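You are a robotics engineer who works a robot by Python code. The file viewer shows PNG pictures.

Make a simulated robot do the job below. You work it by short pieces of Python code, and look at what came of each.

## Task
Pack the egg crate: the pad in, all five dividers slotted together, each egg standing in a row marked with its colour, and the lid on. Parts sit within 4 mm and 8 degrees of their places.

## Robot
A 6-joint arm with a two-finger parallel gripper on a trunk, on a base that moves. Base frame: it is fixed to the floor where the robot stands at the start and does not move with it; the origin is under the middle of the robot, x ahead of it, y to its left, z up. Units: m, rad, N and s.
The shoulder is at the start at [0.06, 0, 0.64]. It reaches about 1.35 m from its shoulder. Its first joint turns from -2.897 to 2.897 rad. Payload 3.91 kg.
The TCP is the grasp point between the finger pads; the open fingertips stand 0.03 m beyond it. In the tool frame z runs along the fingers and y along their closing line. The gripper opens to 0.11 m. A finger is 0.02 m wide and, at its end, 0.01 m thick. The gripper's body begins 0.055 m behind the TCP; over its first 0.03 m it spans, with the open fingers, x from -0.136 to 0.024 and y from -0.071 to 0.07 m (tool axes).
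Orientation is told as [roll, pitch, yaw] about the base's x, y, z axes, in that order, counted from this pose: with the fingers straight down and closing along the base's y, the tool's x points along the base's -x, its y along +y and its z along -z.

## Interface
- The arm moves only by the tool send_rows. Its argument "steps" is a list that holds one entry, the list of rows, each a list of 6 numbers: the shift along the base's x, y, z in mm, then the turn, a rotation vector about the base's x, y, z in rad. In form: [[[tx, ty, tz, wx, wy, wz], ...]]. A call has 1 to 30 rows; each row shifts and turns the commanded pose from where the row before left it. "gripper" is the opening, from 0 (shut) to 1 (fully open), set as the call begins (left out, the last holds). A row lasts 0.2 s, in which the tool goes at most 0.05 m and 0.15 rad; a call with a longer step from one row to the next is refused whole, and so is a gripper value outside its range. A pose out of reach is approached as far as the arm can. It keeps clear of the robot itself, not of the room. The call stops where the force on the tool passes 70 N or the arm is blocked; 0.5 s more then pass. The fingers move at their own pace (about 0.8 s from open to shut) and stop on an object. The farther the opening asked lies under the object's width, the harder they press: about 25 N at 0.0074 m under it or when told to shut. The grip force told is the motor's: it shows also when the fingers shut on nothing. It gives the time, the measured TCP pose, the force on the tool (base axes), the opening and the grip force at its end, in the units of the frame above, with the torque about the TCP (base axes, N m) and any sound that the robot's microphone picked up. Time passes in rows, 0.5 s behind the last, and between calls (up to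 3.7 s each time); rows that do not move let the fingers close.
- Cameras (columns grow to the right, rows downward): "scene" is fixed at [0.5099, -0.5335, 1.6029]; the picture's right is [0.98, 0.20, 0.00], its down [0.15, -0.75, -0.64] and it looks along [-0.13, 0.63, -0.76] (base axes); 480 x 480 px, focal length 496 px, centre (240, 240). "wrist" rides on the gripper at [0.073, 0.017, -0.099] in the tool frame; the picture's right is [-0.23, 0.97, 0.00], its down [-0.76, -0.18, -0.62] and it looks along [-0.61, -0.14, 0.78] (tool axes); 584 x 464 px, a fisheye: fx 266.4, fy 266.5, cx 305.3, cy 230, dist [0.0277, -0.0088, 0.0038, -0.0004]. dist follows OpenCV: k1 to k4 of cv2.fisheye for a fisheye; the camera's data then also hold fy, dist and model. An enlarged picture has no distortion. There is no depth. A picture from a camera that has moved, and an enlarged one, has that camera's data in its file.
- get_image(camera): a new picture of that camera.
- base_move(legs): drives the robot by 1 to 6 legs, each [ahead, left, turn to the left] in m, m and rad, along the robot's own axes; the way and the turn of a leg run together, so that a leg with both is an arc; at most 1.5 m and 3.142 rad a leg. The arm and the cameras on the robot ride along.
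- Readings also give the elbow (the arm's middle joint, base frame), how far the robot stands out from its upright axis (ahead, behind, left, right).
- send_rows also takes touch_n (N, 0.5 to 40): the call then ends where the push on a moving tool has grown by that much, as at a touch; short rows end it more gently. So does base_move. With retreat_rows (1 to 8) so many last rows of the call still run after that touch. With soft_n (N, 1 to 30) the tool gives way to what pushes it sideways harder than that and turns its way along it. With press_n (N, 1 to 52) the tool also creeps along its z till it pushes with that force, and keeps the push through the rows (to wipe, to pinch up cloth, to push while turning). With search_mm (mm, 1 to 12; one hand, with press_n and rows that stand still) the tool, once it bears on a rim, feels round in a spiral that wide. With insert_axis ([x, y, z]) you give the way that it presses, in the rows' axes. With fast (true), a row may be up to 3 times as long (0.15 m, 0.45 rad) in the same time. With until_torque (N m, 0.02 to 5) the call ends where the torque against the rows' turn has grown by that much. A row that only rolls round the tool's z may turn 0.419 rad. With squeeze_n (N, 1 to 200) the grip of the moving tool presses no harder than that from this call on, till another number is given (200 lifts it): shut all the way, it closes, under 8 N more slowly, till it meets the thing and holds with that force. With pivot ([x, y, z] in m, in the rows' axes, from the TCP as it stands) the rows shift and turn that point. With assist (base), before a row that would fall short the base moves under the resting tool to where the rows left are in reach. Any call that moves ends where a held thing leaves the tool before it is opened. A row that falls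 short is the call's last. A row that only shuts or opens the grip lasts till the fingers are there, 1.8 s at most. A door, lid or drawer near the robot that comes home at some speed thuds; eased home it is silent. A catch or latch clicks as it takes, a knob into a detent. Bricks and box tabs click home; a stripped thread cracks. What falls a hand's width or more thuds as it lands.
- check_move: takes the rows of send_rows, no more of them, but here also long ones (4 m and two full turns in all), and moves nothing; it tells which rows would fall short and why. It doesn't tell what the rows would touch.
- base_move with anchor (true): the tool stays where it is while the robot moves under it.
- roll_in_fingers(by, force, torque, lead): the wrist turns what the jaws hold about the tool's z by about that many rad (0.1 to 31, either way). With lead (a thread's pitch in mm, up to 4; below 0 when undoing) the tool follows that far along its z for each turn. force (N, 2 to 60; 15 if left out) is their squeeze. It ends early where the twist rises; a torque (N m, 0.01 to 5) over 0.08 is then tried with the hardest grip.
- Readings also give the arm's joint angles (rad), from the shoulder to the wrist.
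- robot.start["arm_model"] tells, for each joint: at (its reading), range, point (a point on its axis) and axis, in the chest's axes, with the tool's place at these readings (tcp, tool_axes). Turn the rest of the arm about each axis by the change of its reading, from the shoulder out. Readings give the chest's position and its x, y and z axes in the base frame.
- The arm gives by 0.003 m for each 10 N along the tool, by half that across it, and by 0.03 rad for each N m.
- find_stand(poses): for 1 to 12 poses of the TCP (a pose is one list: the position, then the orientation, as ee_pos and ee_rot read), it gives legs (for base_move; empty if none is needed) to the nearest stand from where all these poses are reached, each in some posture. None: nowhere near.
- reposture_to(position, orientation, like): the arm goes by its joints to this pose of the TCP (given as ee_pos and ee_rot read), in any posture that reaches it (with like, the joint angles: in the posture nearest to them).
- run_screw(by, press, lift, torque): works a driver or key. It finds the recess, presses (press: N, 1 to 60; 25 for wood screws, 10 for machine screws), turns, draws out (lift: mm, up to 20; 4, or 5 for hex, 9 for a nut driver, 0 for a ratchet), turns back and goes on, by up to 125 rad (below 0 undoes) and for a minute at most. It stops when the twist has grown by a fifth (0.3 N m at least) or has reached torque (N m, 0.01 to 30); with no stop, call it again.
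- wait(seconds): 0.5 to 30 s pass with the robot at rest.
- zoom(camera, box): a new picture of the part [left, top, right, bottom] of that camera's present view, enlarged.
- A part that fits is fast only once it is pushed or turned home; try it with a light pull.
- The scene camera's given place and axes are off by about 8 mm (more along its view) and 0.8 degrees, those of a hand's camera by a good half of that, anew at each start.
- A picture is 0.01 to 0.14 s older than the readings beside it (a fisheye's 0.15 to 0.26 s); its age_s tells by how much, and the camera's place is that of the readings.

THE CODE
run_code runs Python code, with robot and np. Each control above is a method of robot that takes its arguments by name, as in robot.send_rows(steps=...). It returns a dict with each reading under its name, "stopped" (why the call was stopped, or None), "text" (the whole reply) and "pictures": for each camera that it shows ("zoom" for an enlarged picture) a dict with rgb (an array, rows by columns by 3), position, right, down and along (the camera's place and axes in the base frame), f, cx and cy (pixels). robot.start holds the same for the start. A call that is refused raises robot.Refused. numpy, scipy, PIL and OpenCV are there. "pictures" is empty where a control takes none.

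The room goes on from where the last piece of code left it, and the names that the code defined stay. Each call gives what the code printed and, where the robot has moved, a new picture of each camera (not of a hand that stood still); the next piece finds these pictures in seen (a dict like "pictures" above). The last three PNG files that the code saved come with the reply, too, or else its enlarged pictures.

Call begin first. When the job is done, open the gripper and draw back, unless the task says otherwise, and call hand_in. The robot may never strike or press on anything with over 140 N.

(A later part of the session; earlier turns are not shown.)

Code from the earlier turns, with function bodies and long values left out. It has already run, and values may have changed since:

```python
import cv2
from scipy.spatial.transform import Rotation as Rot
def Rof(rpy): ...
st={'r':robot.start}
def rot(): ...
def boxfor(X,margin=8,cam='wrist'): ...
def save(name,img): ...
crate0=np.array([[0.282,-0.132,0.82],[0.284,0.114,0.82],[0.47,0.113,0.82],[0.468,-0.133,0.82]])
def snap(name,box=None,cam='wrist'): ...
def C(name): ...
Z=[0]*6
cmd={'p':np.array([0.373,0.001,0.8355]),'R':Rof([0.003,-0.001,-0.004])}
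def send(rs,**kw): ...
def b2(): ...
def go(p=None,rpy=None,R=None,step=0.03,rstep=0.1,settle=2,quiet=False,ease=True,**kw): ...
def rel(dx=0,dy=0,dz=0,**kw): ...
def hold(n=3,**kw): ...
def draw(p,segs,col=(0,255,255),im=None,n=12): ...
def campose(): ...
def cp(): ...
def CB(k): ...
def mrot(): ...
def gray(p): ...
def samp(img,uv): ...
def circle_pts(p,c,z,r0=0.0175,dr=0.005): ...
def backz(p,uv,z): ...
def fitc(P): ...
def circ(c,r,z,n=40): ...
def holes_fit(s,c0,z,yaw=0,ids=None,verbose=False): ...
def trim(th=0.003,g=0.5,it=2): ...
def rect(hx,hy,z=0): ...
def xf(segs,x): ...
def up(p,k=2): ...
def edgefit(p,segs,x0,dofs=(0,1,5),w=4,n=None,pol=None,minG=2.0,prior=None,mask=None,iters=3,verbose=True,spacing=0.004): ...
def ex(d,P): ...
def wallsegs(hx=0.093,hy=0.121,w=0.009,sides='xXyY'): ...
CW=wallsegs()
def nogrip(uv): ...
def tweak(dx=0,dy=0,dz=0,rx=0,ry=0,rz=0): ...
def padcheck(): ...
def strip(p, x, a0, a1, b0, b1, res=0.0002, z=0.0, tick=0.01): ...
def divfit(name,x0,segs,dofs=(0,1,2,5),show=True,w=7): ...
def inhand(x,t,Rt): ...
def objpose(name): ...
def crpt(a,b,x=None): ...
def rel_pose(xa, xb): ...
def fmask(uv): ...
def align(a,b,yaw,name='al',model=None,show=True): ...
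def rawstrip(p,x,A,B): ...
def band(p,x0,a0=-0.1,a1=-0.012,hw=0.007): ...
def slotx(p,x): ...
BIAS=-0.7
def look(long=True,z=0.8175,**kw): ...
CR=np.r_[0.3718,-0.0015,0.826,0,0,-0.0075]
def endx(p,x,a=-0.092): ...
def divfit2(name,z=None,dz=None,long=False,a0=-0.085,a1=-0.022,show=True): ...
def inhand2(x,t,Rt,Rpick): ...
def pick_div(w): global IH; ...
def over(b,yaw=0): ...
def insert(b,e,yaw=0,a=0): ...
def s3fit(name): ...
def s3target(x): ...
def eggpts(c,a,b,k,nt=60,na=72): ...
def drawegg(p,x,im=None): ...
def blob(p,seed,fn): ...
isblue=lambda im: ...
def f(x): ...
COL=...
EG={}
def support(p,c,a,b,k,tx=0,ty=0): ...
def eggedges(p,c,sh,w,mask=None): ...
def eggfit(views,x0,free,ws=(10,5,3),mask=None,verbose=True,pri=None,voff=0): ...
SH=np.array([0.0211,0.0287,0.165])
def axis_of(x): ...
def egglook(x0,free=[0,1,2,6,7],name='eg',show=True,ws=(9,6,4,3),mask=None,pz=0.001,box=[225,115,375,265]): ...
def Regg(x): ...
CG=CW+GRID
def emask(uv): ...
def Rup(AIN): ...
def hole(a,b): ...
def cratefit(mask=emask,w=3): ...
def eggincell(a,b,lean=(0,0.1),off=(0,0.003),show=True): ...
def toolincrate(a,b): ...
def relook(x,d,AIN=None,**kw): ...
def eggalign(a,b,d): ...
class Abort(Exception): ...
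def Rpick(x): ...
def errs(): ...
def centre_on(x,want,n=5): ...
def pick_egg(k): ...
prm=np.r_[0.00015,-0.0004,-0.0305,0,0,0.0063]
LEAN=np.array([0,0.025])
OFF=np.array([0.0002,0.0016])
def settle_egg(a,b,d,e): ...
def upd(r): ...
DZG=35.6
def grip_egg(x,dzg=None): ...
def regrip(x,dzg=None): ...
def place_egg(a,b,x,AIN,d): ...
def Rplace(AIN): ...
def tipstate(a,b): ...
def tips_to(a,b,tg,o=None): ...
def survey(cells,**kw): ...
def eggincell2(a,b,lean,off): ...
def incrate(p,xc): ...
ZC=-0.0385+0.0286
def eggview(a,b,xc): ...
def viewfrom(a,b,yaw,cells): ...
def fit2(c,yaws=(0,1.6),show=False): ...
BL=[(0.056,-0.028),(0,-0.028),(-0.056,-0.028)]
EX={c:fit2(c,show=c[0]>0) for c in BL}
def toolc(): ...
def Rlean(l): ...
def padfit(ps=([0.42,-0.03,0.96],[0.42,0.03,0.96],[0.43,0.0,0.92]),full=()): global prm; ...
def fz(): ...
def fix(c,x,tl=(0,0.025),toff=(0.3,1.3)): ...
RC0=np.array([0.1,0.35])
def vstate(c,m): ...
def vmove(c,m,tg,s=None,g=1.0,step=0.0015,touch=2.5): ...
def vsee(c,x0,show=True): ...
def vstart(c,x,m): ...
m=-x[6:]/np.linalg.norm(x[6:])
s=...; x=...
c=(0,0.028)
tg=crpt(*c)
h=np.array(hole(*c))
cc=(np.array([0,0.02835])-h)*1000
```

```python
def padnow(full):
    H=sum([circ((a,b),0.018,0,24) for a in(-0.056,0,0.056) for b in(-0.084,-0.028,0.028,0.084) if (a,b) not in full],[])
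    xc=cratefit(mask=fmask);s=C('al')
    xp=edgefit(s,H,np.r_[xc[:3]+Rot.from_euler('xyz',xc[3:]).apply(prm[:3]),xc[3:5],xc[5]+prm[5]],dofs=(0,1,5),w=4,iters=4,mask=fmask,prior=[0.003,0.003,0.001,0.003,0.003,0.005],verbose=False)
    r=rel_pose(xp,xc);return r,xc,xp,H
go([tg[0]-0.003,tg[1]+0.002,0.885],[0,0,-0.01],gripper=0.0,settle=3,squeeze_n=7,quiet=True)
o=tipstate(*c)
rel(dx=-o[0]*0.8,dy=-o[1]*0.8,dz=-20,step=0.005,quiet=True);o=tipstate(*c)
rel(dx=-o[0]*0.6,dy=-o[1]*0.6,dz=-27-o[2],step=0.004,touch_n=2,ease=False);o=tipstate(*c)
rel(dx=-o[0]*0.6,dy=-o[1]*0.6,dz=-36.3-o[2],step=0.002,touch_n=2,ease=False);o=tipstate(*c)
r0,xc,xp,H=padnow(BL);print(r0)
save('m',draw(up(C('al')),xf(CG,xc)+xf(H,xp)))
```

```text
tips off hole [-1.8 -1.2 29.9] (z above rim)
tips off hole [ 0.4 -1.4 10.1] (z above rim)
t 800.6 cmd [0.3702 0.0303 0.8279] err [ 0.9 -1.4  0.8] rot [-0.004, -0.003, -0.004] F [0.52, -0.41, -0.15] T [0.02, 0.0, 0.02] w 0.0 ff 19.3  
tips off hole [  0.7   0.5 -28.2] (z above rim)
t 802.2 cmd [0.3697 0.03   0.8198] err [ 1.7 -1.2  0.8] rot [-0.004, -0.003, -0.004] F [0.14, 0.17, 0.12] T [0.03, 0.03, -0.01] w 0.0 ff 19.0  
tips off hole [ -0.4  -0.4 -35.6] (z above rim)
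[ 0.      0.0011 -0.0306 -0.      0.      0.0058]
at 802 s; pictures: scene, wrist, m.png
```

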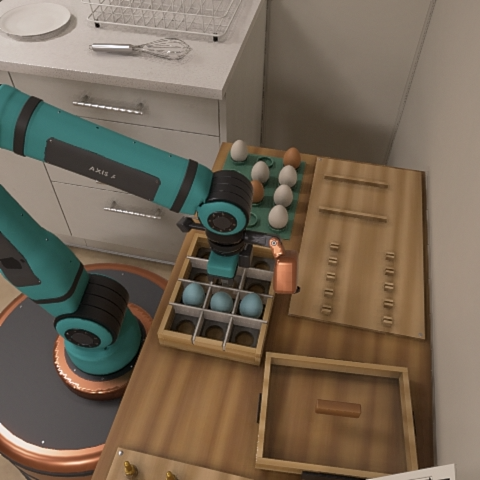

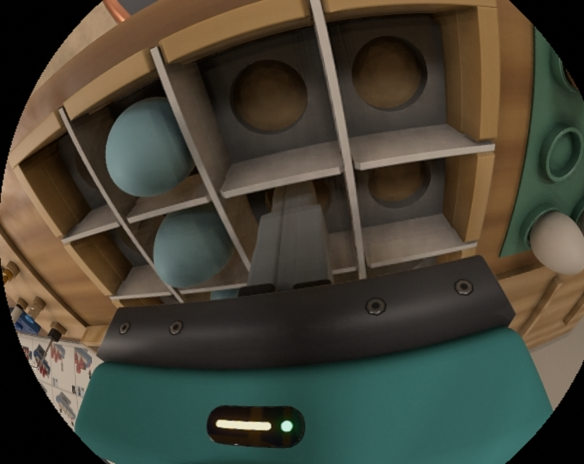

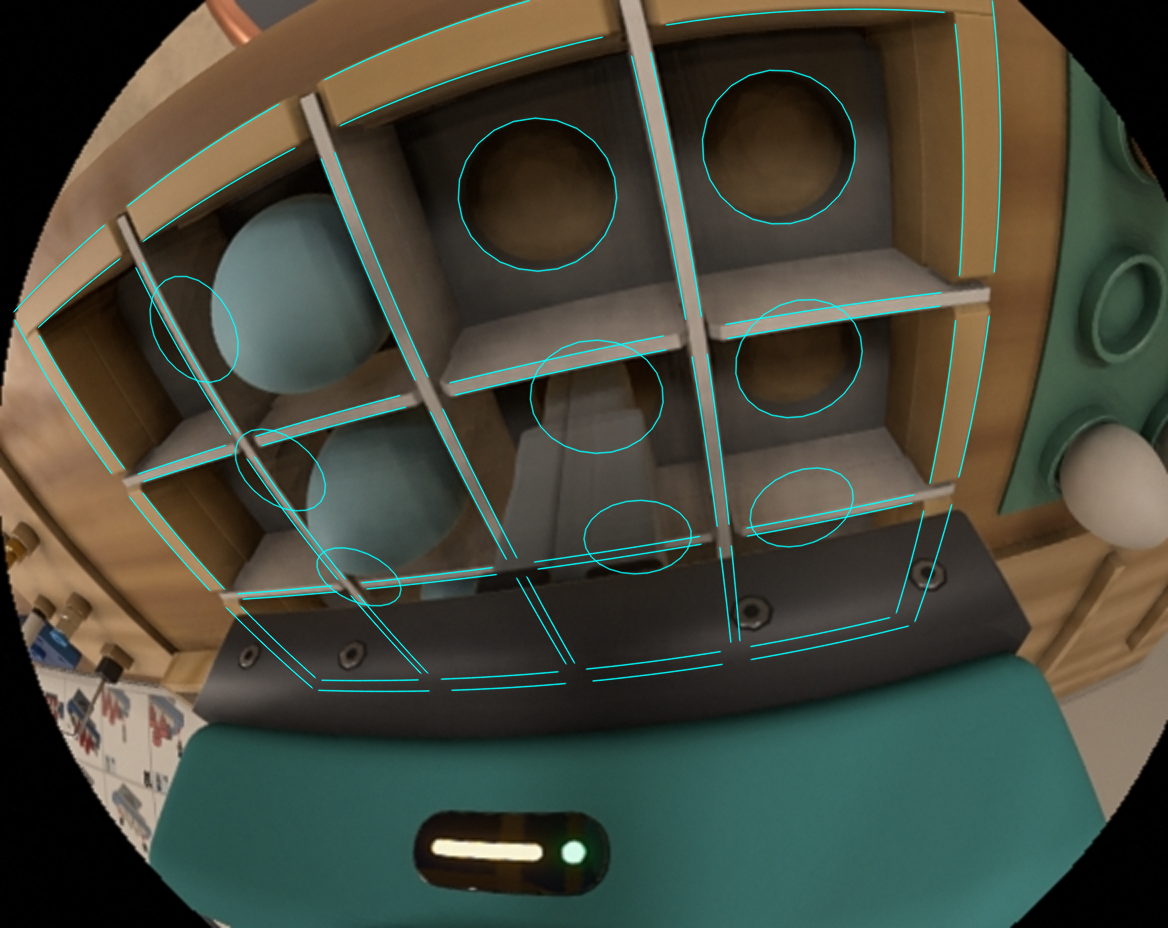

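```python
rel(dy=-3,step=0.001,touch_n=2.5,ease=False,quiet=True)
for i in range(12):
    o=tipstate(*c);r0,xc,xp,H=padnow(BL);print('   pad',np.round(r0[:2]*1000,2),round(r0[5],4),'F',st['r'].get('mean force'))
    if r0[1]<0.0001: break
    if np.linalg.norm(st['r'].get('mean force') or [0])>4.5: break
    tweak(dy=-0.45,dx=-o[0]*0.3)
rel(dy=3.5,step=0.001,ease=False,quiet=True)
rel(dz=65,step=0.006)
go([0.42,0.0,0.93],gripper=0.7,quiet=True)
padfit(full=BL)
for c in BL: viewfrom(*c,0,[c]);EX[c]=fit2(c,(0,))
```

```text
tips off hole [ -0.6  -2.9 -35.3] (z above rim)
   pad [0.14 1.08] 0.0069 F [-0.11, -0.18, 0.33]
tips off hole [ -0.5  -2.9 -35.3] (z above rim)
   pad [0.22 1.19] 0.0088 F [-0.14, -0.46, 0.18]
tips off hole [  0.1  -3.9 -36.1] (z above rim)
   pad [0.09 1.06] 0.0065 F [0.32, -0.33, 0.51]
tips off hole [ -0.2  -4.  -35.8] (z above rim)
   pad [-0.06  0.99] 0.0054 F [-0.34, -0.28, 0.2]
tips off hole [  0.5  -5.  -35.6] (z above rim)
   pad [0.14 1.07] 0.0069 F [-0.14, -0.12, -0.09]
tips off hole [  0.4  -5.2 -35.6] (z above rim)
   pad [0.13 1.07] 0.0071 F [-0.22, 0.1, -0.08]
tips off hole [  0.2  -6.3 -35.4] (z above rim)
   pad [0.2  1.18] 0.0089 F [-0.23, -0.32, 0.14]
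tips off hole [  0.2  -6.3 -35.4] (z above rim)
   pad [0.23 1.21] 0.0093 F [-0.33, 0.06, -0.17]
tips off hole [  0.1  -7.4 -36. ] (z above rim)
   pad [0.35 0.48] 0.0079 F [0.67, 0.34, 0.16]
tips off hole [  0.   -7.4 -36. ] (z above rim)
   pad [0.26 0.36] 0.0062 F [0.42, 0.33, -0.06]
tips off hole [ -0.   -8.1 -35.9] (z above rim)
   pad [-0.15 -0.47] 0.0052 F [0.31, 0.63, 0.0]
t 816.8 cmd [0.3697 0.026  0.8848] err [ 1.9 -0.5  1.9] rot [-0.004, -0.003, -0.004] F [-0.32, -0.02, 0.16] T [-0.01, 0.01, 0.0] w 0.0 ff 18.8  
[ 0.3725 -0.001   0.8259  0.0096  0.0012 -0.0082] [ 0.0001 -0.0004 -0.0305 -0.009   0.0025  0.0086]
[ 0.3715 -0.0013  0.8258  0.0149 -0.0003 -0.0074] [ 0.0002 -0.0004 -0.0313 -0.0148  0.0004  0.0077]
[ 0.3722 -0.0024  0.8259  0.0084 -0.0034 -0.0079] [ 0.0001 -0.0002 -0.0306 -0.0073  0.0013  0.0088]
cell (0.056, -0.028) centre [-0.1  4.5] lean [0.054 0.246] deg 14.4 sphere [-0.6  2. ] u [-1.6 -2.5] inl 69 off [-0.  0.]
cell (0, -0.028) centre [-0.2  0.6] lean [-0.081 -0.21 ] deg 12.9 sphere [0.7 2.8] u [2.2 6.6] inl 72 off [-0. -0.]
cell (-0.056, -0.028) centre [0.5 4.4] lean [0.034 0.21 ] deg 12.2 sphere [0.2 2.2] u [-0.4 -1.6] inl 70 off [-0.  0.]
at 830 s; pictures: scene, wrist, m2.png
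```

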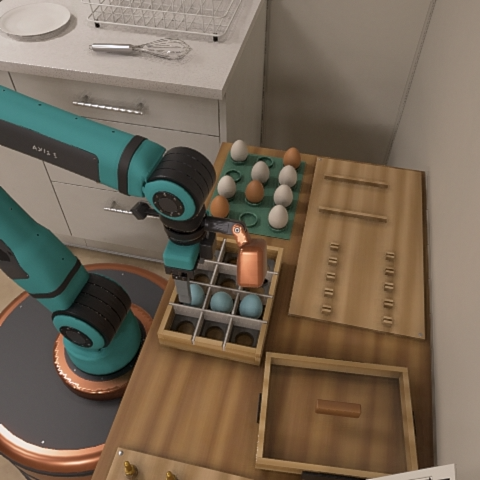

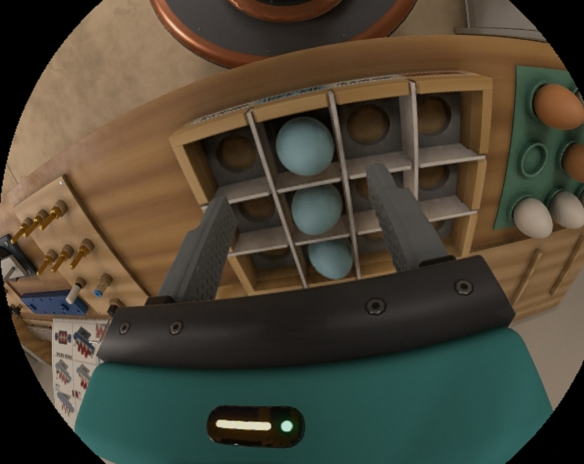

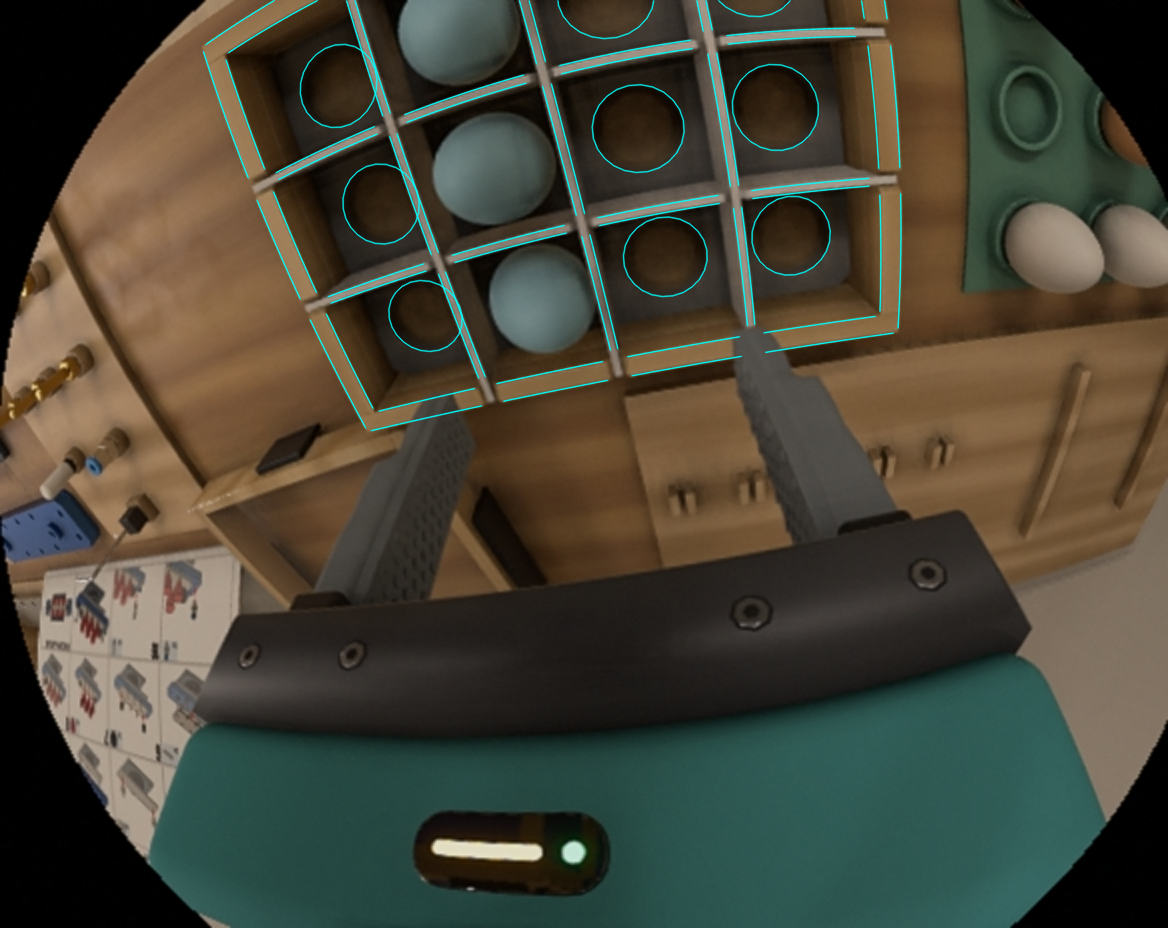

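```python
def gridcheck(p=[0.42,0.0,0.96],yaw=0):
    go(p,[0,0,yaw],step=0.02,settle=4,quiet=True,gripper=1.0)
    s=snap('a3',boxfor(crate0))
    xc=edgefit(s,CW,CR,dofs=range(6),w=5,iters=4,prior=[0.003,0.003,0.002,0.003,0.003,0.005])
    xr=xc.copy();xr[3:]=(Rot.from_euler('xyz',xc[3:])*Rot.from_euler('z',np.pi/2)).as_euler('xyz')
    save('o1',strip(s,xr,-0.13,0.13,-0.1,0.1,res=0.00022,tick=0.028,z=-0.0005))
    return s,xc
s,xc=gridcheck()
z=robot.zoom(camera='scene',box=[155,270,275,370]);save('o2',cv2.resize(z['pictures']['zoom']['rgb'],None,fx=1.6,fy=1.6))
```

```text
fit [ 0.3715 -0.0009  0.8249  0.0013 -0.0031 -0.009 ] n 338 inl 337 med 0.02
at 833 s; pictures: scene, wrist, o1.png, o2.png
```

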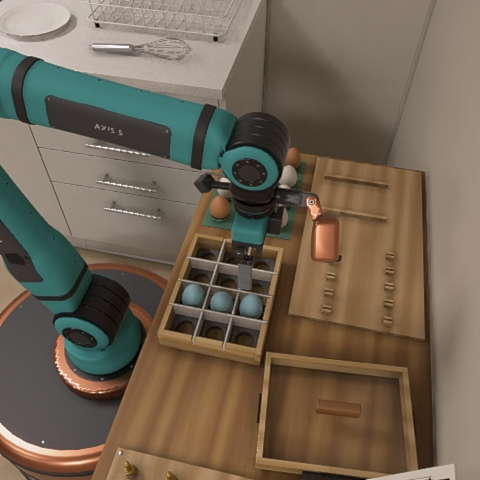

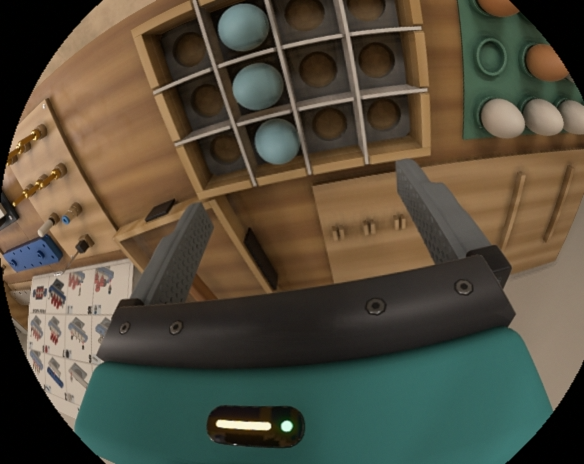

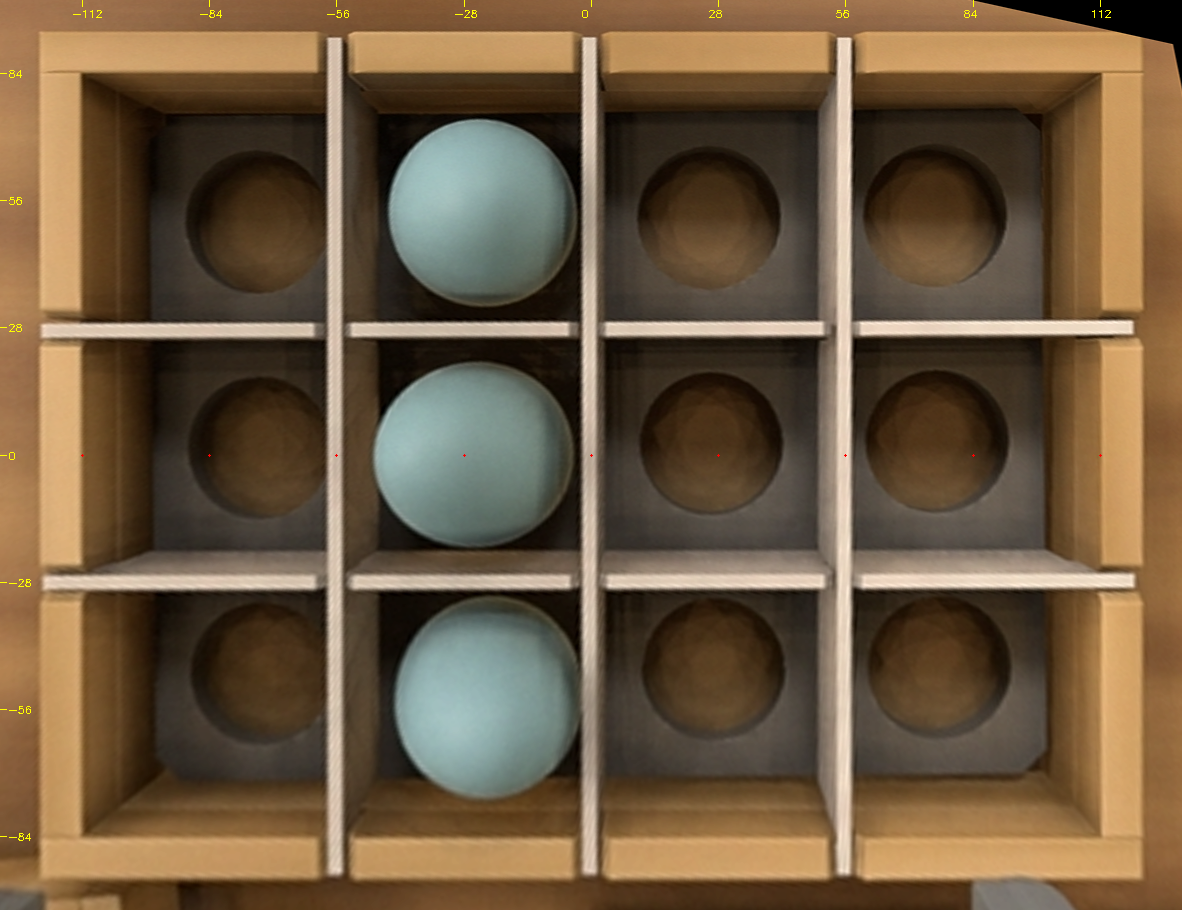

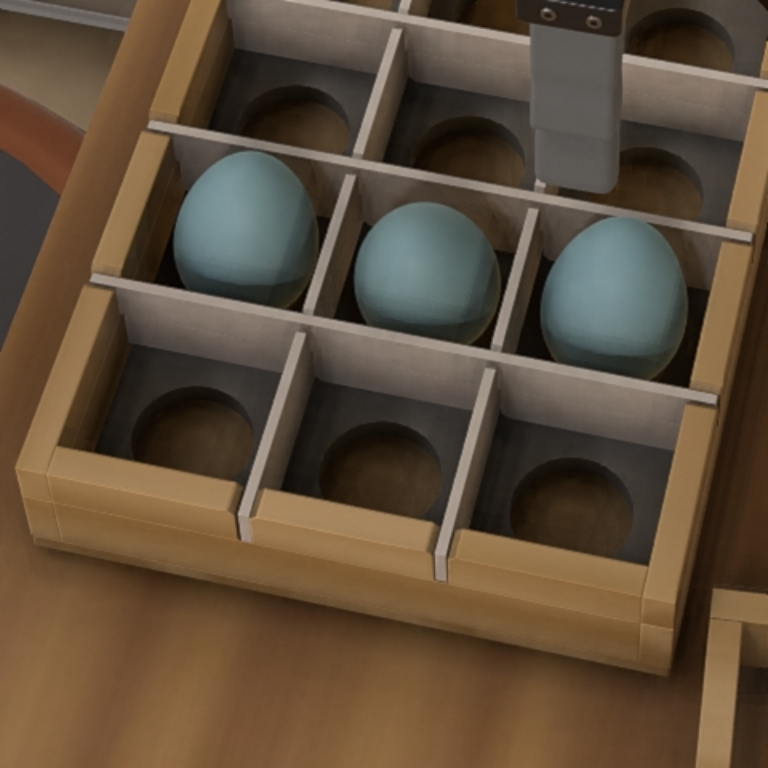

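```python
def mkgrid(bs,as_):
    G=[]
    for a in as_:
        for sg in(-1,1):
            for b0,b1 in((-0.108,-0.062),(-0.05,-0.006),(0.006,0.05),(0.062,0.108)): G.append(([a+sg*0.0015,b0,-0.0005],[a+sg*0.0015,b1,-0.0005]))
    for b in bs:
        for sg in(-1,1):
            for a0,a1 in((-0.08,-0.032),(-0.024,0.024),(0.032,0.08)): G.append(([a0,b+sg*0.0015,-0.0005],[a1,b+sg*0.0015,-0.0005]))
    return G
CG=CW+mkgrid((-0.0565,-0.0004,0.0557),(-0.0279,0.0277))
padfit(full=BL)
for c in BL: viewfrom(*c,0,[c])
for c in BL: viewfrom(*c,np.pi/2,[c])
EX={c:fit2(c) for c in BL}
def lift_in_cell(c,x,sq=10):
    a,b=c;h=np.array(hole(a,b));ln=x[6:].copy()
    yaw=np.arctan2(ln[1],ln[0]);yaw=(yaw+np.pi/2-0.4)%np.pi-np.pi/2+0.4
    R=Rof([0,0,yaw]);o=(x[:2]-h)*1000+ln*(0-ZC*1000)
    tg=crpt(*(h+o/1000))+[-0.003,0,0.062]
    go([tg[0],tg[1],0.905],R=R,gripper=0.385,step=0.02,settle=0,quiet=True)
    go(tg,step=0.008,settle=3,quiet=True)
    tips_to(a,b,(o[0],o[1],-0.3))
    send([Z]*5,gripper=0.0,squeeze_n=sq);hold(3);w0=st['r']['grip_width']
    t0,R0_=toolc()
    tip=t0+R0_@[0,BIAS/1000*0.6,0.03];yv=R0_[:2,1]
    lat=(tip[:2]-(x[:2]+ln*(tip[2]-ZC)))@yv;roll=lat/(tip[2]+0.0385)*yv
    ln2=ln+roll;cen=np.r_[x[:2]+roll*0.0285,ZC];print('side roll',np.round(roll,3),'tip z',round(tip[2]*1000,1))
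    din=R0_.T@(cen-t0);ain=R0_.T@Rlean(ln2)[:,2]
    sp=(cen[:2]-h)*1000-10*ln2-RC0;v=-sp/np.linalg.norm(sp)*min(1.2,np.linalg.norm(sp))
    send([[v[0]*0.5,v[1]*0.5,0.2,0,0,0],[v[0]*0.5,v[1]*0.5,0.4,0,0,0]]+[[0,0,0.7,0,0,0]]*5+[Z]*8);b2()
    print('held?',fz(),w0,st['r']['grip_width'],'din',np.round(din*1000,1))
    return din,ain,w0
c=BL[0]
din,ain,w0=lift_in_cell(c,EX[c])
```

```text
[ 0.3721 -0.0017  0.8257  0.0018  0.0008 -0.0079] [ 0.     -0.0007 -0.0307 -0.0006  0.0043  0.0093]
[ 0.3718 -0.0016  0.8254  0.0051  0.0003 -0.0082] [ 0.0001 -0.0007 -0.0311 -0.0035  0.0006  0.0094]
[ 0.3717 -0.0026  0.8253  0.0051 -0.002  -0.0075] [ 0.     -0.0006 -0.0307 -0.0025  0.0012  0.0093]
cell (0.056, -0.028) centre [0.1 4.1] lean [0.05  0.233] deg 13.6 sphere [-0.5  1.7] u [-1.4 -2.5] inl 138 off [-0.2  0.2  0.2 -0.2]
cell (0, -0.028) centre [-0.2  0.2] lean [-0.08  -0.207] deg 12.7 sphere [0.7 2.4] u [2.1 6.1] inl 144 off [-0.   0.3  0.  -0.3]
cell (-0.056, -0.028) centre [0.7 3.8] lean [0.039 0.188] deg 11.0 sphere [0.3 1.8] u [-0.4 -1.6] inl 144 off [-0.1  0.3  0.1 -0.3]
tips off hole [-1.7  1.9 32.5] (z above rim)
tips off hole [ 0.6  5.3 32.5] (z above rim)
tips off hole [ 0.6  6.3 10.2] (z above rim)
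tips off hole [0.4 6.1 0.3] (z above rim)
tips off hole [0.8 6.4 0.4] (z above rim)
tips off hole [0.6 6.4 0.5] (z above rim)
tips off hole [0.5 6.2 0.4] (z above rim)
tips off hole [0.5 6.2 0.5] (z above rim)
tips off hole [0.7 6.  0.4] (z above rim)
t 871.9 cmd [ 0.4272 -0.0192  0.8557] err [ 2.2 -4.5  1.4] rot [0.004, -0.003, 1.361] F [-0.42, -0.31, 2.73] T [-0.02, 0.04, 0.01] w 0.0335 ff 10.0  
side roll [ 0.01  -0.002] tip z 0.7
t 875.0 cmd [ 0.4275 -0.0204  0.8598] err [ 0.8 -3.2  3.4] rot [-0.006, -0.004, 1.361] F [0.76, 0.13, 6.33] T [-0.01, -0.11, 0.01] w 0.0269 ff 7.9  
held? 6.33 0.0335 0.0269 din [ 2.3 -0.3 40.6]
at 875 s; pictures: scene, wrist, m2.png
```

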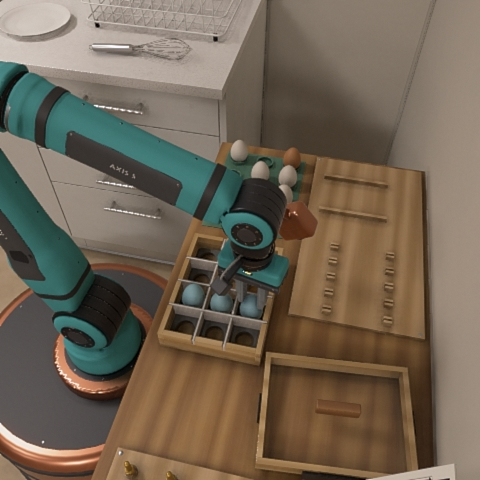

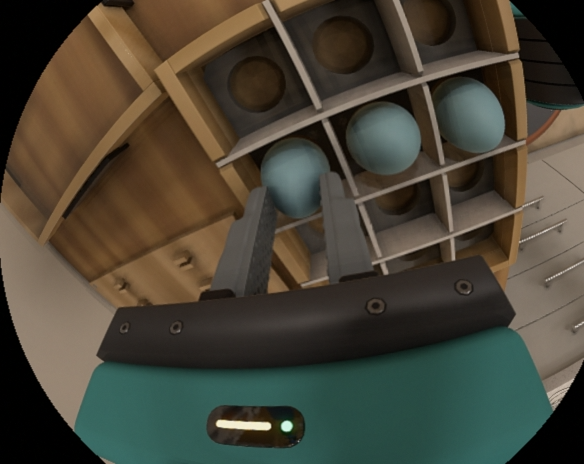

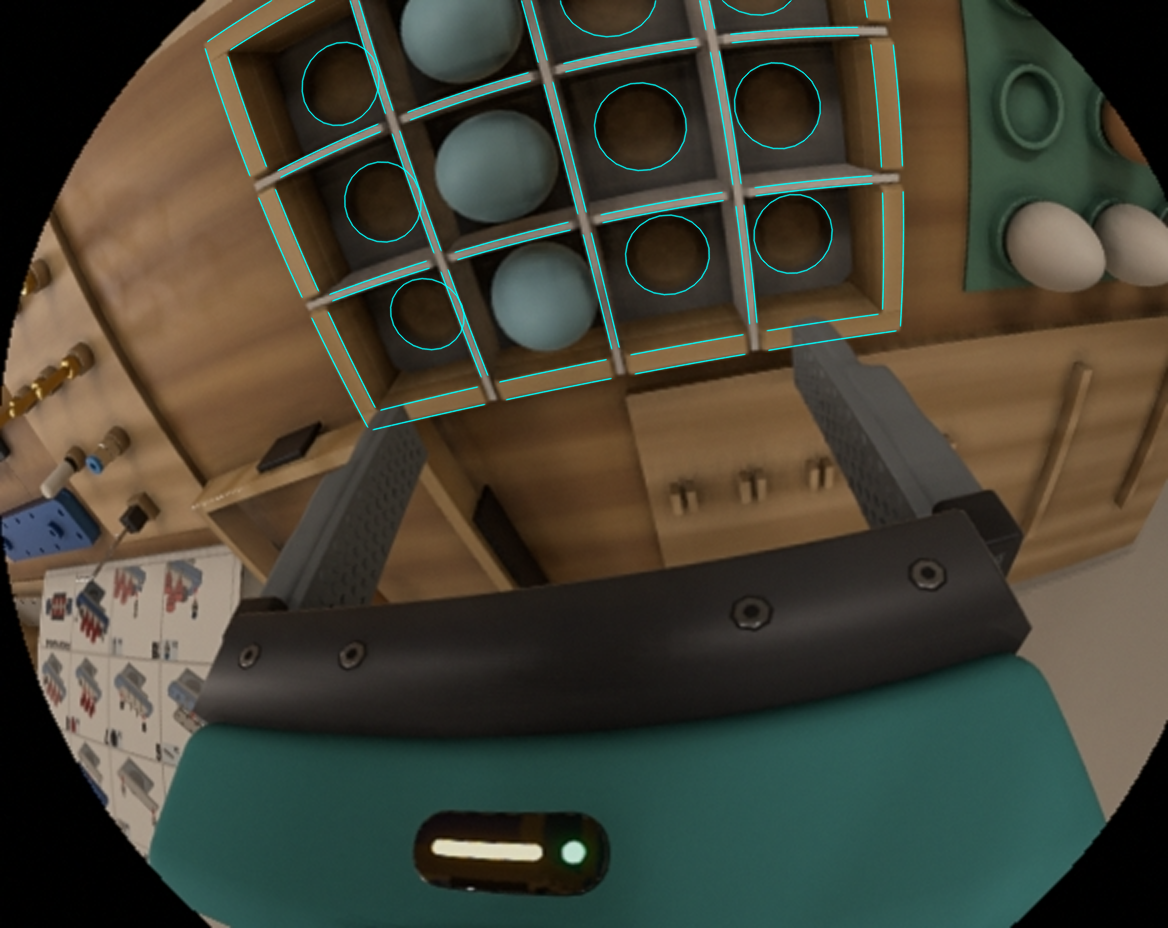

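```python
print(cmd)
r=hold(4,gripper=0.39)
r=rel(dz=30,step=0.005)
YAW=0
```

```text
{'p': array([ 0.4275, -0.0204,  0.8598]), 'R': array([[-0.2108, -0.9775,  0.    ],
       [-0.9775,  0.2108,  0.    ],
       [ 0.    , -0.    , -1.    ]])}
t 877.1 cmd [ 0.4275 -0.0204  0.8598] err [ 1.6 -3.9  4.9] rot [-0.008, -0.004, 1.361] F [-0.22, 0.25, 1.92] T [-0.01, 0.01, 0.01] w 0.0429 ff 0.1  
t 879.4 cmd [ 0.4275 -0.0204  0.8898] err [ 3.4 -2.4 -1.5] rot [0.003, -0.001, 1.361] F [0.14, -0.42, 0.46] T [-0.02, 0.0, 0.02] w 0.0429 ff 0.1  
at 879 s; pictures: scene, wrist
```

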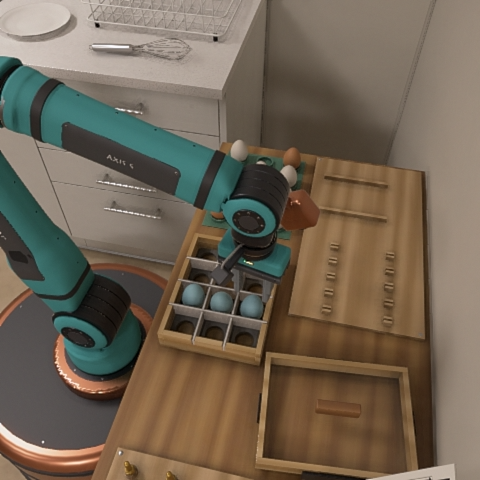

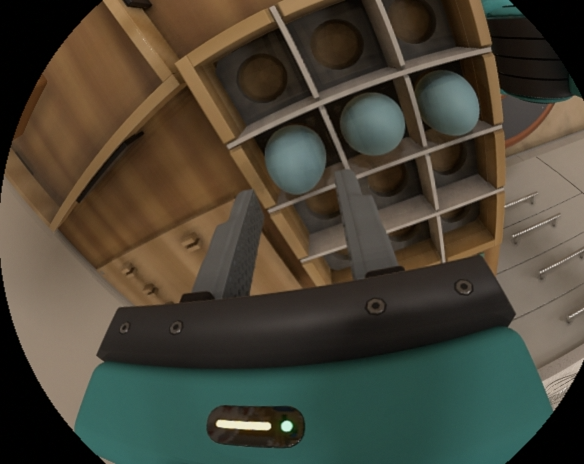

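```python
go([0.42,-0.02,0.93],step=0.012,settle=0,quiet=True)
padfit(full=BL)
print(prm)
for c in BL:
    viewfrom(*c,0,[c]);fit2(c,(0,))
print(EG,COL,SH,BIAS,ZC)
```

```text
[ 0.3722 -0.0013  0.8256  0.0045  0.001  -0.0081] [ 0.0002 -0.0005 -0.0307  0.0003  0.0006  0.0091]
[ 0.3719  0.0001  0.8265  0.0063  0.     -0.0087] [ 0.0002 -0.0004 -0.031  -0.0053  0.0008  0.009 ]
[ 0.3708 -0.002   0.8257  0.0028 -0.0003 -0.0094] [ 0.0002 -0.0004 -0.0305 -0.0018 -0.0009  0.0087]
[ 0.0002 -0.0005 -0.0308  0.      0.      0.0089]
cell (0.056, -0.028) centre [1.7 3.2] lean [0.022 0.254] deg 14.6 sphere [1.4 0.6] u [ 1. -4.] inl 70 off [0. 0.]
cell (0, -0.028) centre [-0.3  0.4] lean [-0.082 -0.214] deg 13.1 sphere [0.6 2.6] u [2.  6.5] inl 72 off [-0. -0.]
cell (-0.056, -0.028) centre [0.5 4.3] lean [0.037 0.22 ] deg 12.8 sphere [0.1 2. ] u [-0.5 -1.9] inl 71 off [-0.  0.]
{(0, 0): array([0.3078, 0.2201, 0.8124]), (0, 1): array([0.3082, 0.2857, 0.8124]), (0, 2): array([0.3087, 0.3514, 0.8124]), (0, 3): array([0.3091, 0.4167, 0.8124]), (1, 0): array([0.3732, 0.2196, 0.8124]), (1, 1): array([0.3735, 0.285 , 0.8124]), (1, 2): array([0.3743, 0.3504, 0.8124]), (1, 3): array([0.3748, 0.4161, 0.8124]), (2, 0): array([0.4388, 0.2191, 0.8124]), (2, 1): array([0.4393, 0.2844, 0.8124]), (2, 2): array([0.4398, 0.35  , 0.8124]), (2, 3): array([0.4403, 0.4154, 0.8124])} {(0, 0): 'brown', (1, 0): 'blue', (2, 0): 'white', (0, 1): 'white', (1, 1): 'brown', (2, 1): 'white', (0, 2): 'blue', (1, 2): 'white', (2, 2): 'white', (0, 3): 'white', (1, 3): 'blue', (2, 3): 'brown'} [0.0211 0.0287 0.165 ] -0.7 -0.009899999999999999
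at 894 s; pictures: scene, wrist, m2.png
```

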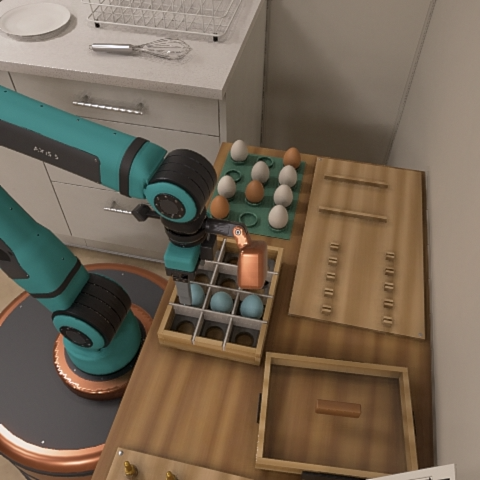

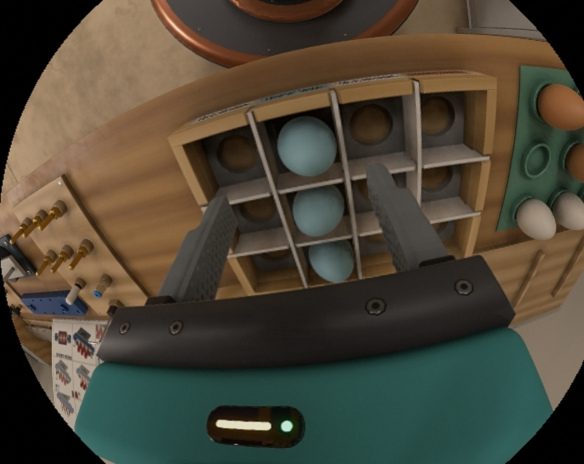

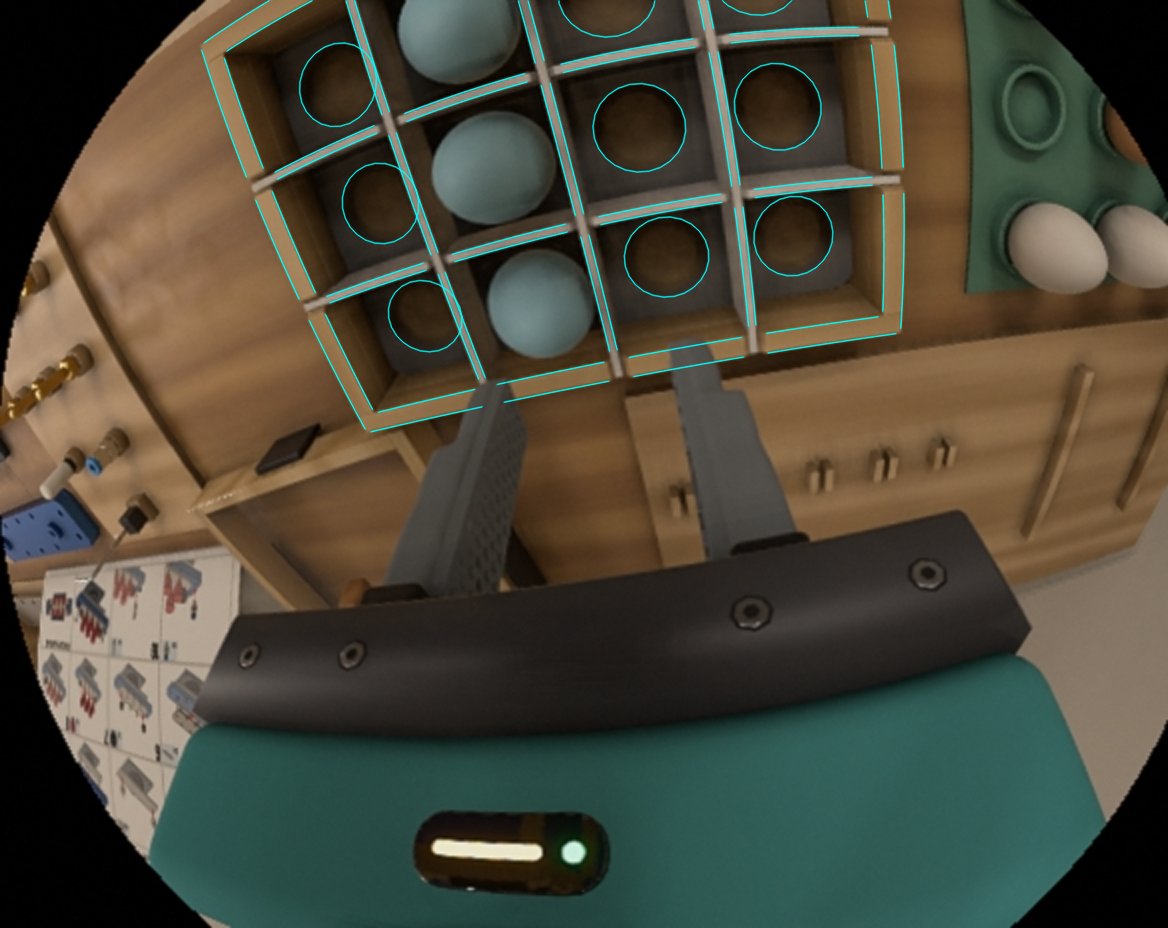

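```python
print(YAW,DZG,LEAN,OFF)
x,AIN,d=pick_egg((0,0))
```

```text
0 35.6 [0.    0.025] [0.0002 0.0016]
egg [0.3074 0.2204 0.8116] lean [-0.002  0.143] | in tool [-0.6  3.2 68.1] axis [0.002 0.039] n 72 72
egg [0.3077 0.2203 0.8113] lean [0.011 0.144] | in tool [-0.6 -0.5 36.3] axis [-0.011  0.023] n 72 67
t 903.9 cmd [0.3055 0.2279 0.8477] err [ 0.8 -4.1 -0.6] rot [-0.121, -0.005, 0.006] F [-0.17, -0.21, 0.1] T [0.01, 0.02, 0.02] w 0.037 ff 6.1  
t 905.8 cmd [0.3055 0.2279 0.8512] err [ 0.9 -3.4  0.1] rot [-0.121, -0.005, 0.006] F [0.14, -0.44, -0.27] T [-0.01, 0.01, 0.0] w 0.037 ff 6.4  
egg [0.307  0.2186 0.8164] lean [-0.002  0.144] | in tool [-0.7 -0.4 35.5] axis [-0.003  0.022] n 64 57
t 906.8 cmd [0.3062 0.2243 0.8516] err [0. 0. 0.] rot [-0.121, -0.003, 0.006] F [0.01, -0.32, -0.3] T [0.03, 0.02, -0.04] w 0.0336 ff 4.1 STOP stopped in row 3: the held thing left the tool; the commanded pose is now the measured one 
t 907.9 cmd [0.3062 0.2243 0.8516] err [-0.3 -0.8  1.1] rot [-0.12, -0.003, 0.005] F [-0.23, 0.17, 0.87] T [0.02, 0.0, -0.03] w 0.033 ff 5.6  
egg [0.3085 0.2171 0.8111] lean [0.107 0.186] | in tool [-2.5 -0.4 41.5] axis [-0.107  0.066] n 64 60
Traceback (most recent call last):
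  File "code120", line 2, in <module>
    x,AIN,d=pick_egg((0,0))
            ~~~~~~~~^^^^^^^
  File "code96", line 29, in pick_egg
    return grip_egg(x)
  File "code100", line 20, in grip_egg
    if not(0.034<st['r']['grip_width']<0.041) or d3[2]>d2[2]+1.0: raise Abort('proof')
                                                                  ^^^^^^^^^^^^^^^^^^^^
Abort: proof
at 908 s; pictures: scene, wrist, 1137_zoom.png, 1142_zoom.png, 1146_zoom.png
```

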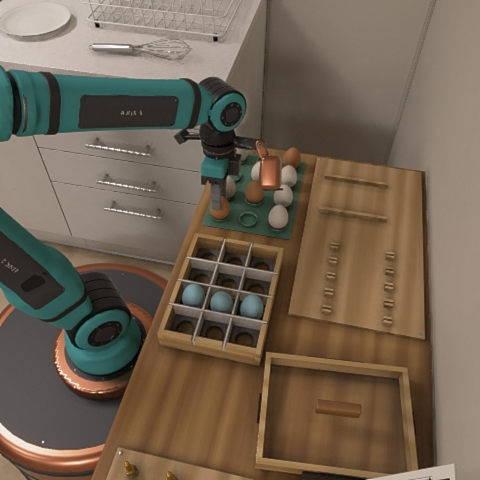

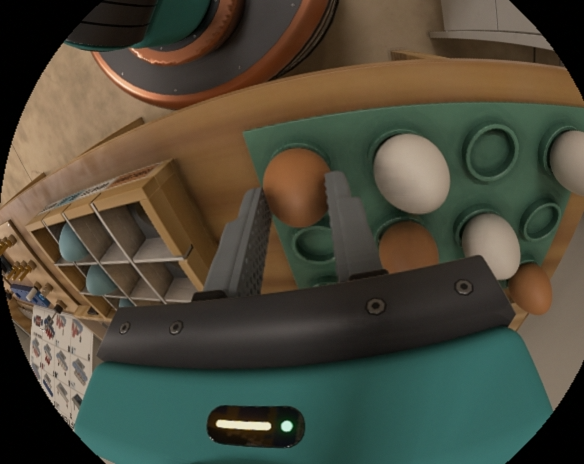

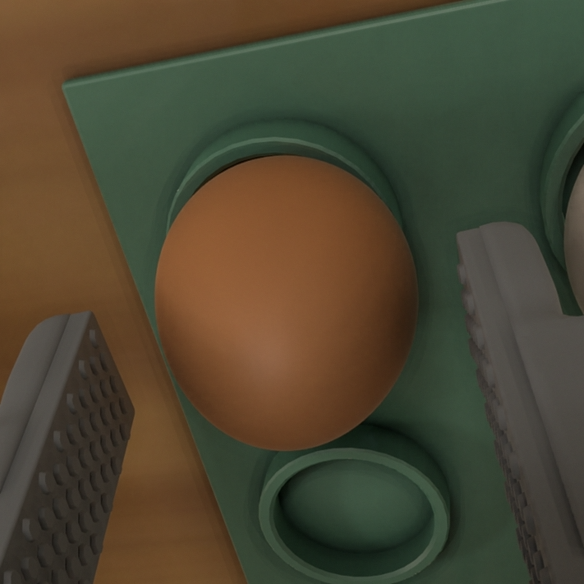

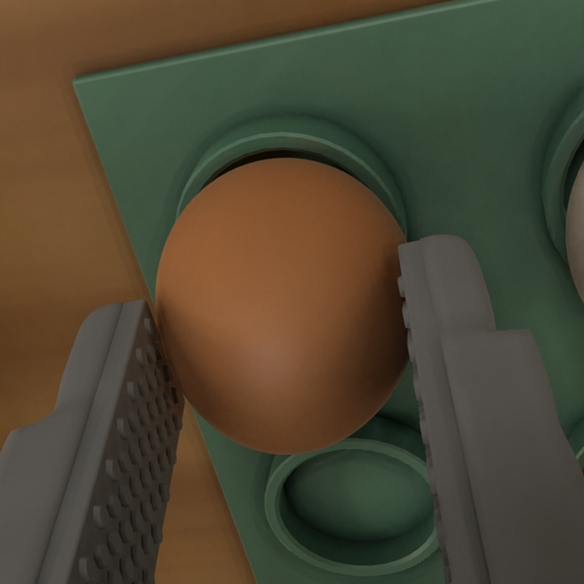

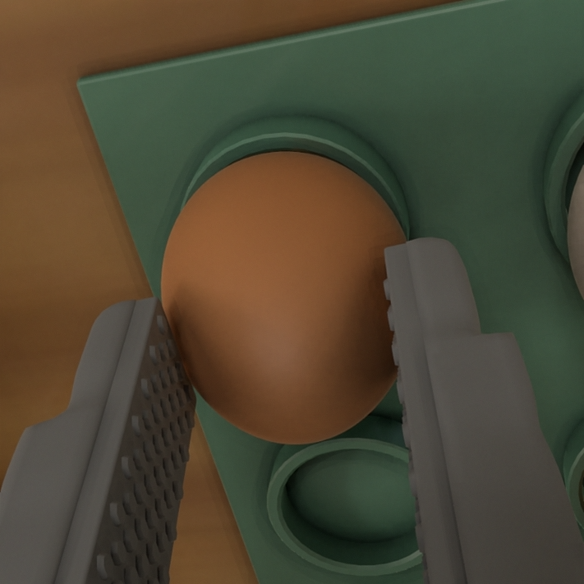

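```python
print(st['r']['text'])
x,AIN,d=regrip(np.r_[EG[(0,0)][:2],0.8118,SH,0.05,0.14],dzg=34.6)
```

```text
t: 907.9
ee_pos: [0.3059, 0.2235, 0.8527]
ee_rot: [-0.12, -0.003, 0.005]
contact_force: [0.5, 0.3, 0.7]
mean force: [-0.23, 0.17, 0.87]
wrist_torque: [0.02, 0.0, -0.03]
grip_width: 0.033
finger_force: 5.6
joint angles: [-0.794, -0.386, 0.0, 2.318, -0.091, 1.293, 0.819]
elbow: [-0.0692, -0.1287, 1.2068]
joints allow a turn about the tool's z of: [2.094, -3.84]
robot x, y, heading: [-0.0027, 0.0018, -0.001]
stands out: [0.444, 0.305, 0.318, 0.305]
chest position: [0.0605, 0.0002, 0.6392]
chest axes: [[1.0, 0.0, -0.001], [0.0, 1.0, -0.0001], [0.001, 0.0001, 1.0]]
t 909.1 cmd [0.3062 0.2243 0.8516] err [-1.1 -1.1  0.3] rot [-0.12, -0.003, 0.005] F [0.22, -0.19, 0.08] T [0.0, 0.03, -0.02] w 0.053 ff 0.2  
t 910.2 cmd [0.3062 0.2243 0.8516] err [-1.2 -1.1  0.3] rot [-0.12, -0.003, 0.005] F [0.24, -0.24, 0.38] T [-0.02, 0.01, -0.01] w 0.053 ff 0.1  
egg [0.308  0.2188 0.8119] lean [0.062 0.24 ] | in tool [-1.4  0.8 40.5] axis [-0.062  0.121] n 72 72
t 912.0 cmd [0.3099 0.2282 0.8449] err [-0.8 -0.1  1.4] rot [-0.215, 0.057, -0.007] F [0.15, 0.05, -0.07] T [0.0, -0.01, 0.02] w 0.053 ff 0.1  
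egg [0.307  0.2193 0.8112] lean [0.054 0.247] | in tool [ 0.4 -0.6 34.7] axis [0.005 0.033] n 70 70
t 915.0 cmd [0.3099 0.2282 0.8449] err [-0.4 -0.   1.8] rot [-0.217, 0.064, -0.004] F [-0.16, -0.68, 1.52] T [-0.06, 0.03, 0.03] w 0.0364 ff 5.3  
t 916.9 cmd [0.3099 0.2282 0.8484] err [ 0.7 -1.1 -0.1] rot [-0.217, 0.064, -0.006] F [-0.08, 0.24, -0.58] T [0.01, -0.05, -0.04] w 0.0364 ff 6.2  
egg [0.3082 0.219  0.8139] lean [0.063 0.25 ] | in tool [ 0.4 -0.5 35.6] axis [-0.     0.035] n 65 59
t 918.4 cmd [0.3099 0.2282 0.8484] err [ 0.3 -1.1 -0.1] rot [-0.215, 0.056, -0.003] F [0.06, 0.29, -0.67] T [-0.03, 0.02, 0.01] w 0.0364 ff 2.5  
t 919.5 cmd [0.3099 0.2282 0.8484] err [ 0.2 -1.  -0.2] rot [-0.215, 0.056, -0.003] F [-0.08, 0.16, -0.42] T [0.01, 0.02, -0.01] w 0.0365 ff 6.7  
egg [0.307  0.2193 0.8125] lean [0.052 0.266] | in tool [ 0.4 -0.5 35.9] axis [0.005 0.051] n 65 60
t 923.5 cmd [0.3106 0.2319 0.93  ] err [-1.  -0.5 -0.2] rot [0.031, 0.001, -0.001] F [-0.2, 0.59, -0.61] T [-0.03, -0.02, 0.0] w 0.0365 ff 6.5  
egg [0.3098 0.2321 0.8937] lean [0.001 0.026] | in tool [ 0.3 -0.6 36.1] axis [0.001 0.055] n 66 61
at 924 s; pictures: scene, wrist, m.png
```

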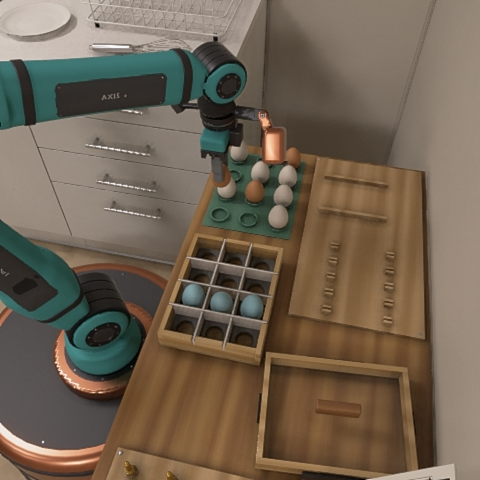

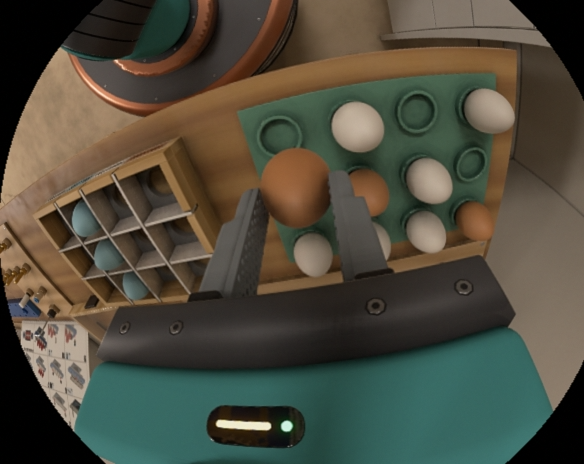

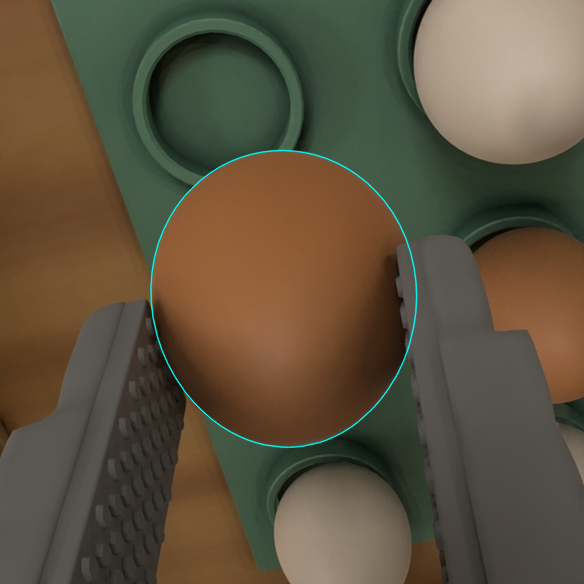

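```python
x,o=place_egg(0.056,0.084,x,AIN,d)
```

```text
egg [0.4237 0.0839 0.8951] lean [-0.018  0.019] | in tool [ 0.4 -0.6 36. ] axis [0.02  0.047] n 66 59
   crate [ 0.3711 -0.0021  0.8262 -0.0094] egg off target [-3.8  1.  78.5]
   crate [ 0.3711 -0.0013  0.8252 -0.0091] egg off target [ 0.9 -0.4 17.2]
   crate [ 0.3737 -0.0018  0.8259 -0.0073] egg off target [ 0.5 -0.9  9.1]
   crate [ 0.3722 -0.0017  0.8259 -0.0102] egg off target [-0.6 -1.2  7.9]
   crate [ 0.371  -0.0016  0.8252 -0.0108] egg off target [ 0.1 -0.1  7.8]
   crate [ 0.3714 -0.0011  0.8247 -0.0097] egg off target [-0.5  0.6  5.5]
   crate [ 0.3719 -0.0027  0.8264 -0.0086] egg off target [0.3 0.7 4.3]
   crate [ 0.3719 -0.0026  0.8264 -0.0088] egg off target [0.3 0.7 4.3]
   crate [ 0.3719 -0.0026  0.8264 -0.0087] egg off target [0.3 0.7 4.3]
   crate [ 0.3718 -0.0015  0.8259 -0.0084] egg off target [ 0.4 -0.5  5.2]
   crate [ 0.3719 -0.0007  0.8253 -0.0089] egg off target [-0.   0.4  4. ]
   crate [ 0.3721 -0.0004  0.827  -0.0074] egg off target [ 0.1 -0.7  5. ]
   crate [ 0.3724 -0.0014  0.8261 -0.0086] egg off target [-0.1 -0.8  3.9]
   crate [ 0.3723 -0.0014  0.8261 -0.0088] egg off target [-0.1 -0.8  4. ]
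   crate [ 0.3708 -0.0019  0.8254 -0.0081] egg off target [-0.4 -0.   3.9]
t 943.4 cmd [0.4276 0.0848 0.8561] err [-0.5 -0.2 -0.6] rot [0.031, 0.001, -0.001] F [-0.15, 0.08, -0.04] T [-0.02, -0.02, 0.03] w 0.0364 ff 7.0  
   zt 4.4
t 944.6 cmd [0.4276 0.0848 0.8561] err [-0.6 -0.4 -0.5] rot [0.029, 0.003, -0.001] F [-0.16, 0.17, 0.09] T [0.01, 0.0, 0.01] w 0.043 ff 0.1  
cell 0.056 0.084 centre off hole [0.1 2.5] lean [0.02  0.046] deg 2.9 sphere off [-0.   2.1] n 71 59
at 948 s; pictures: scene, wrist, m.png
```

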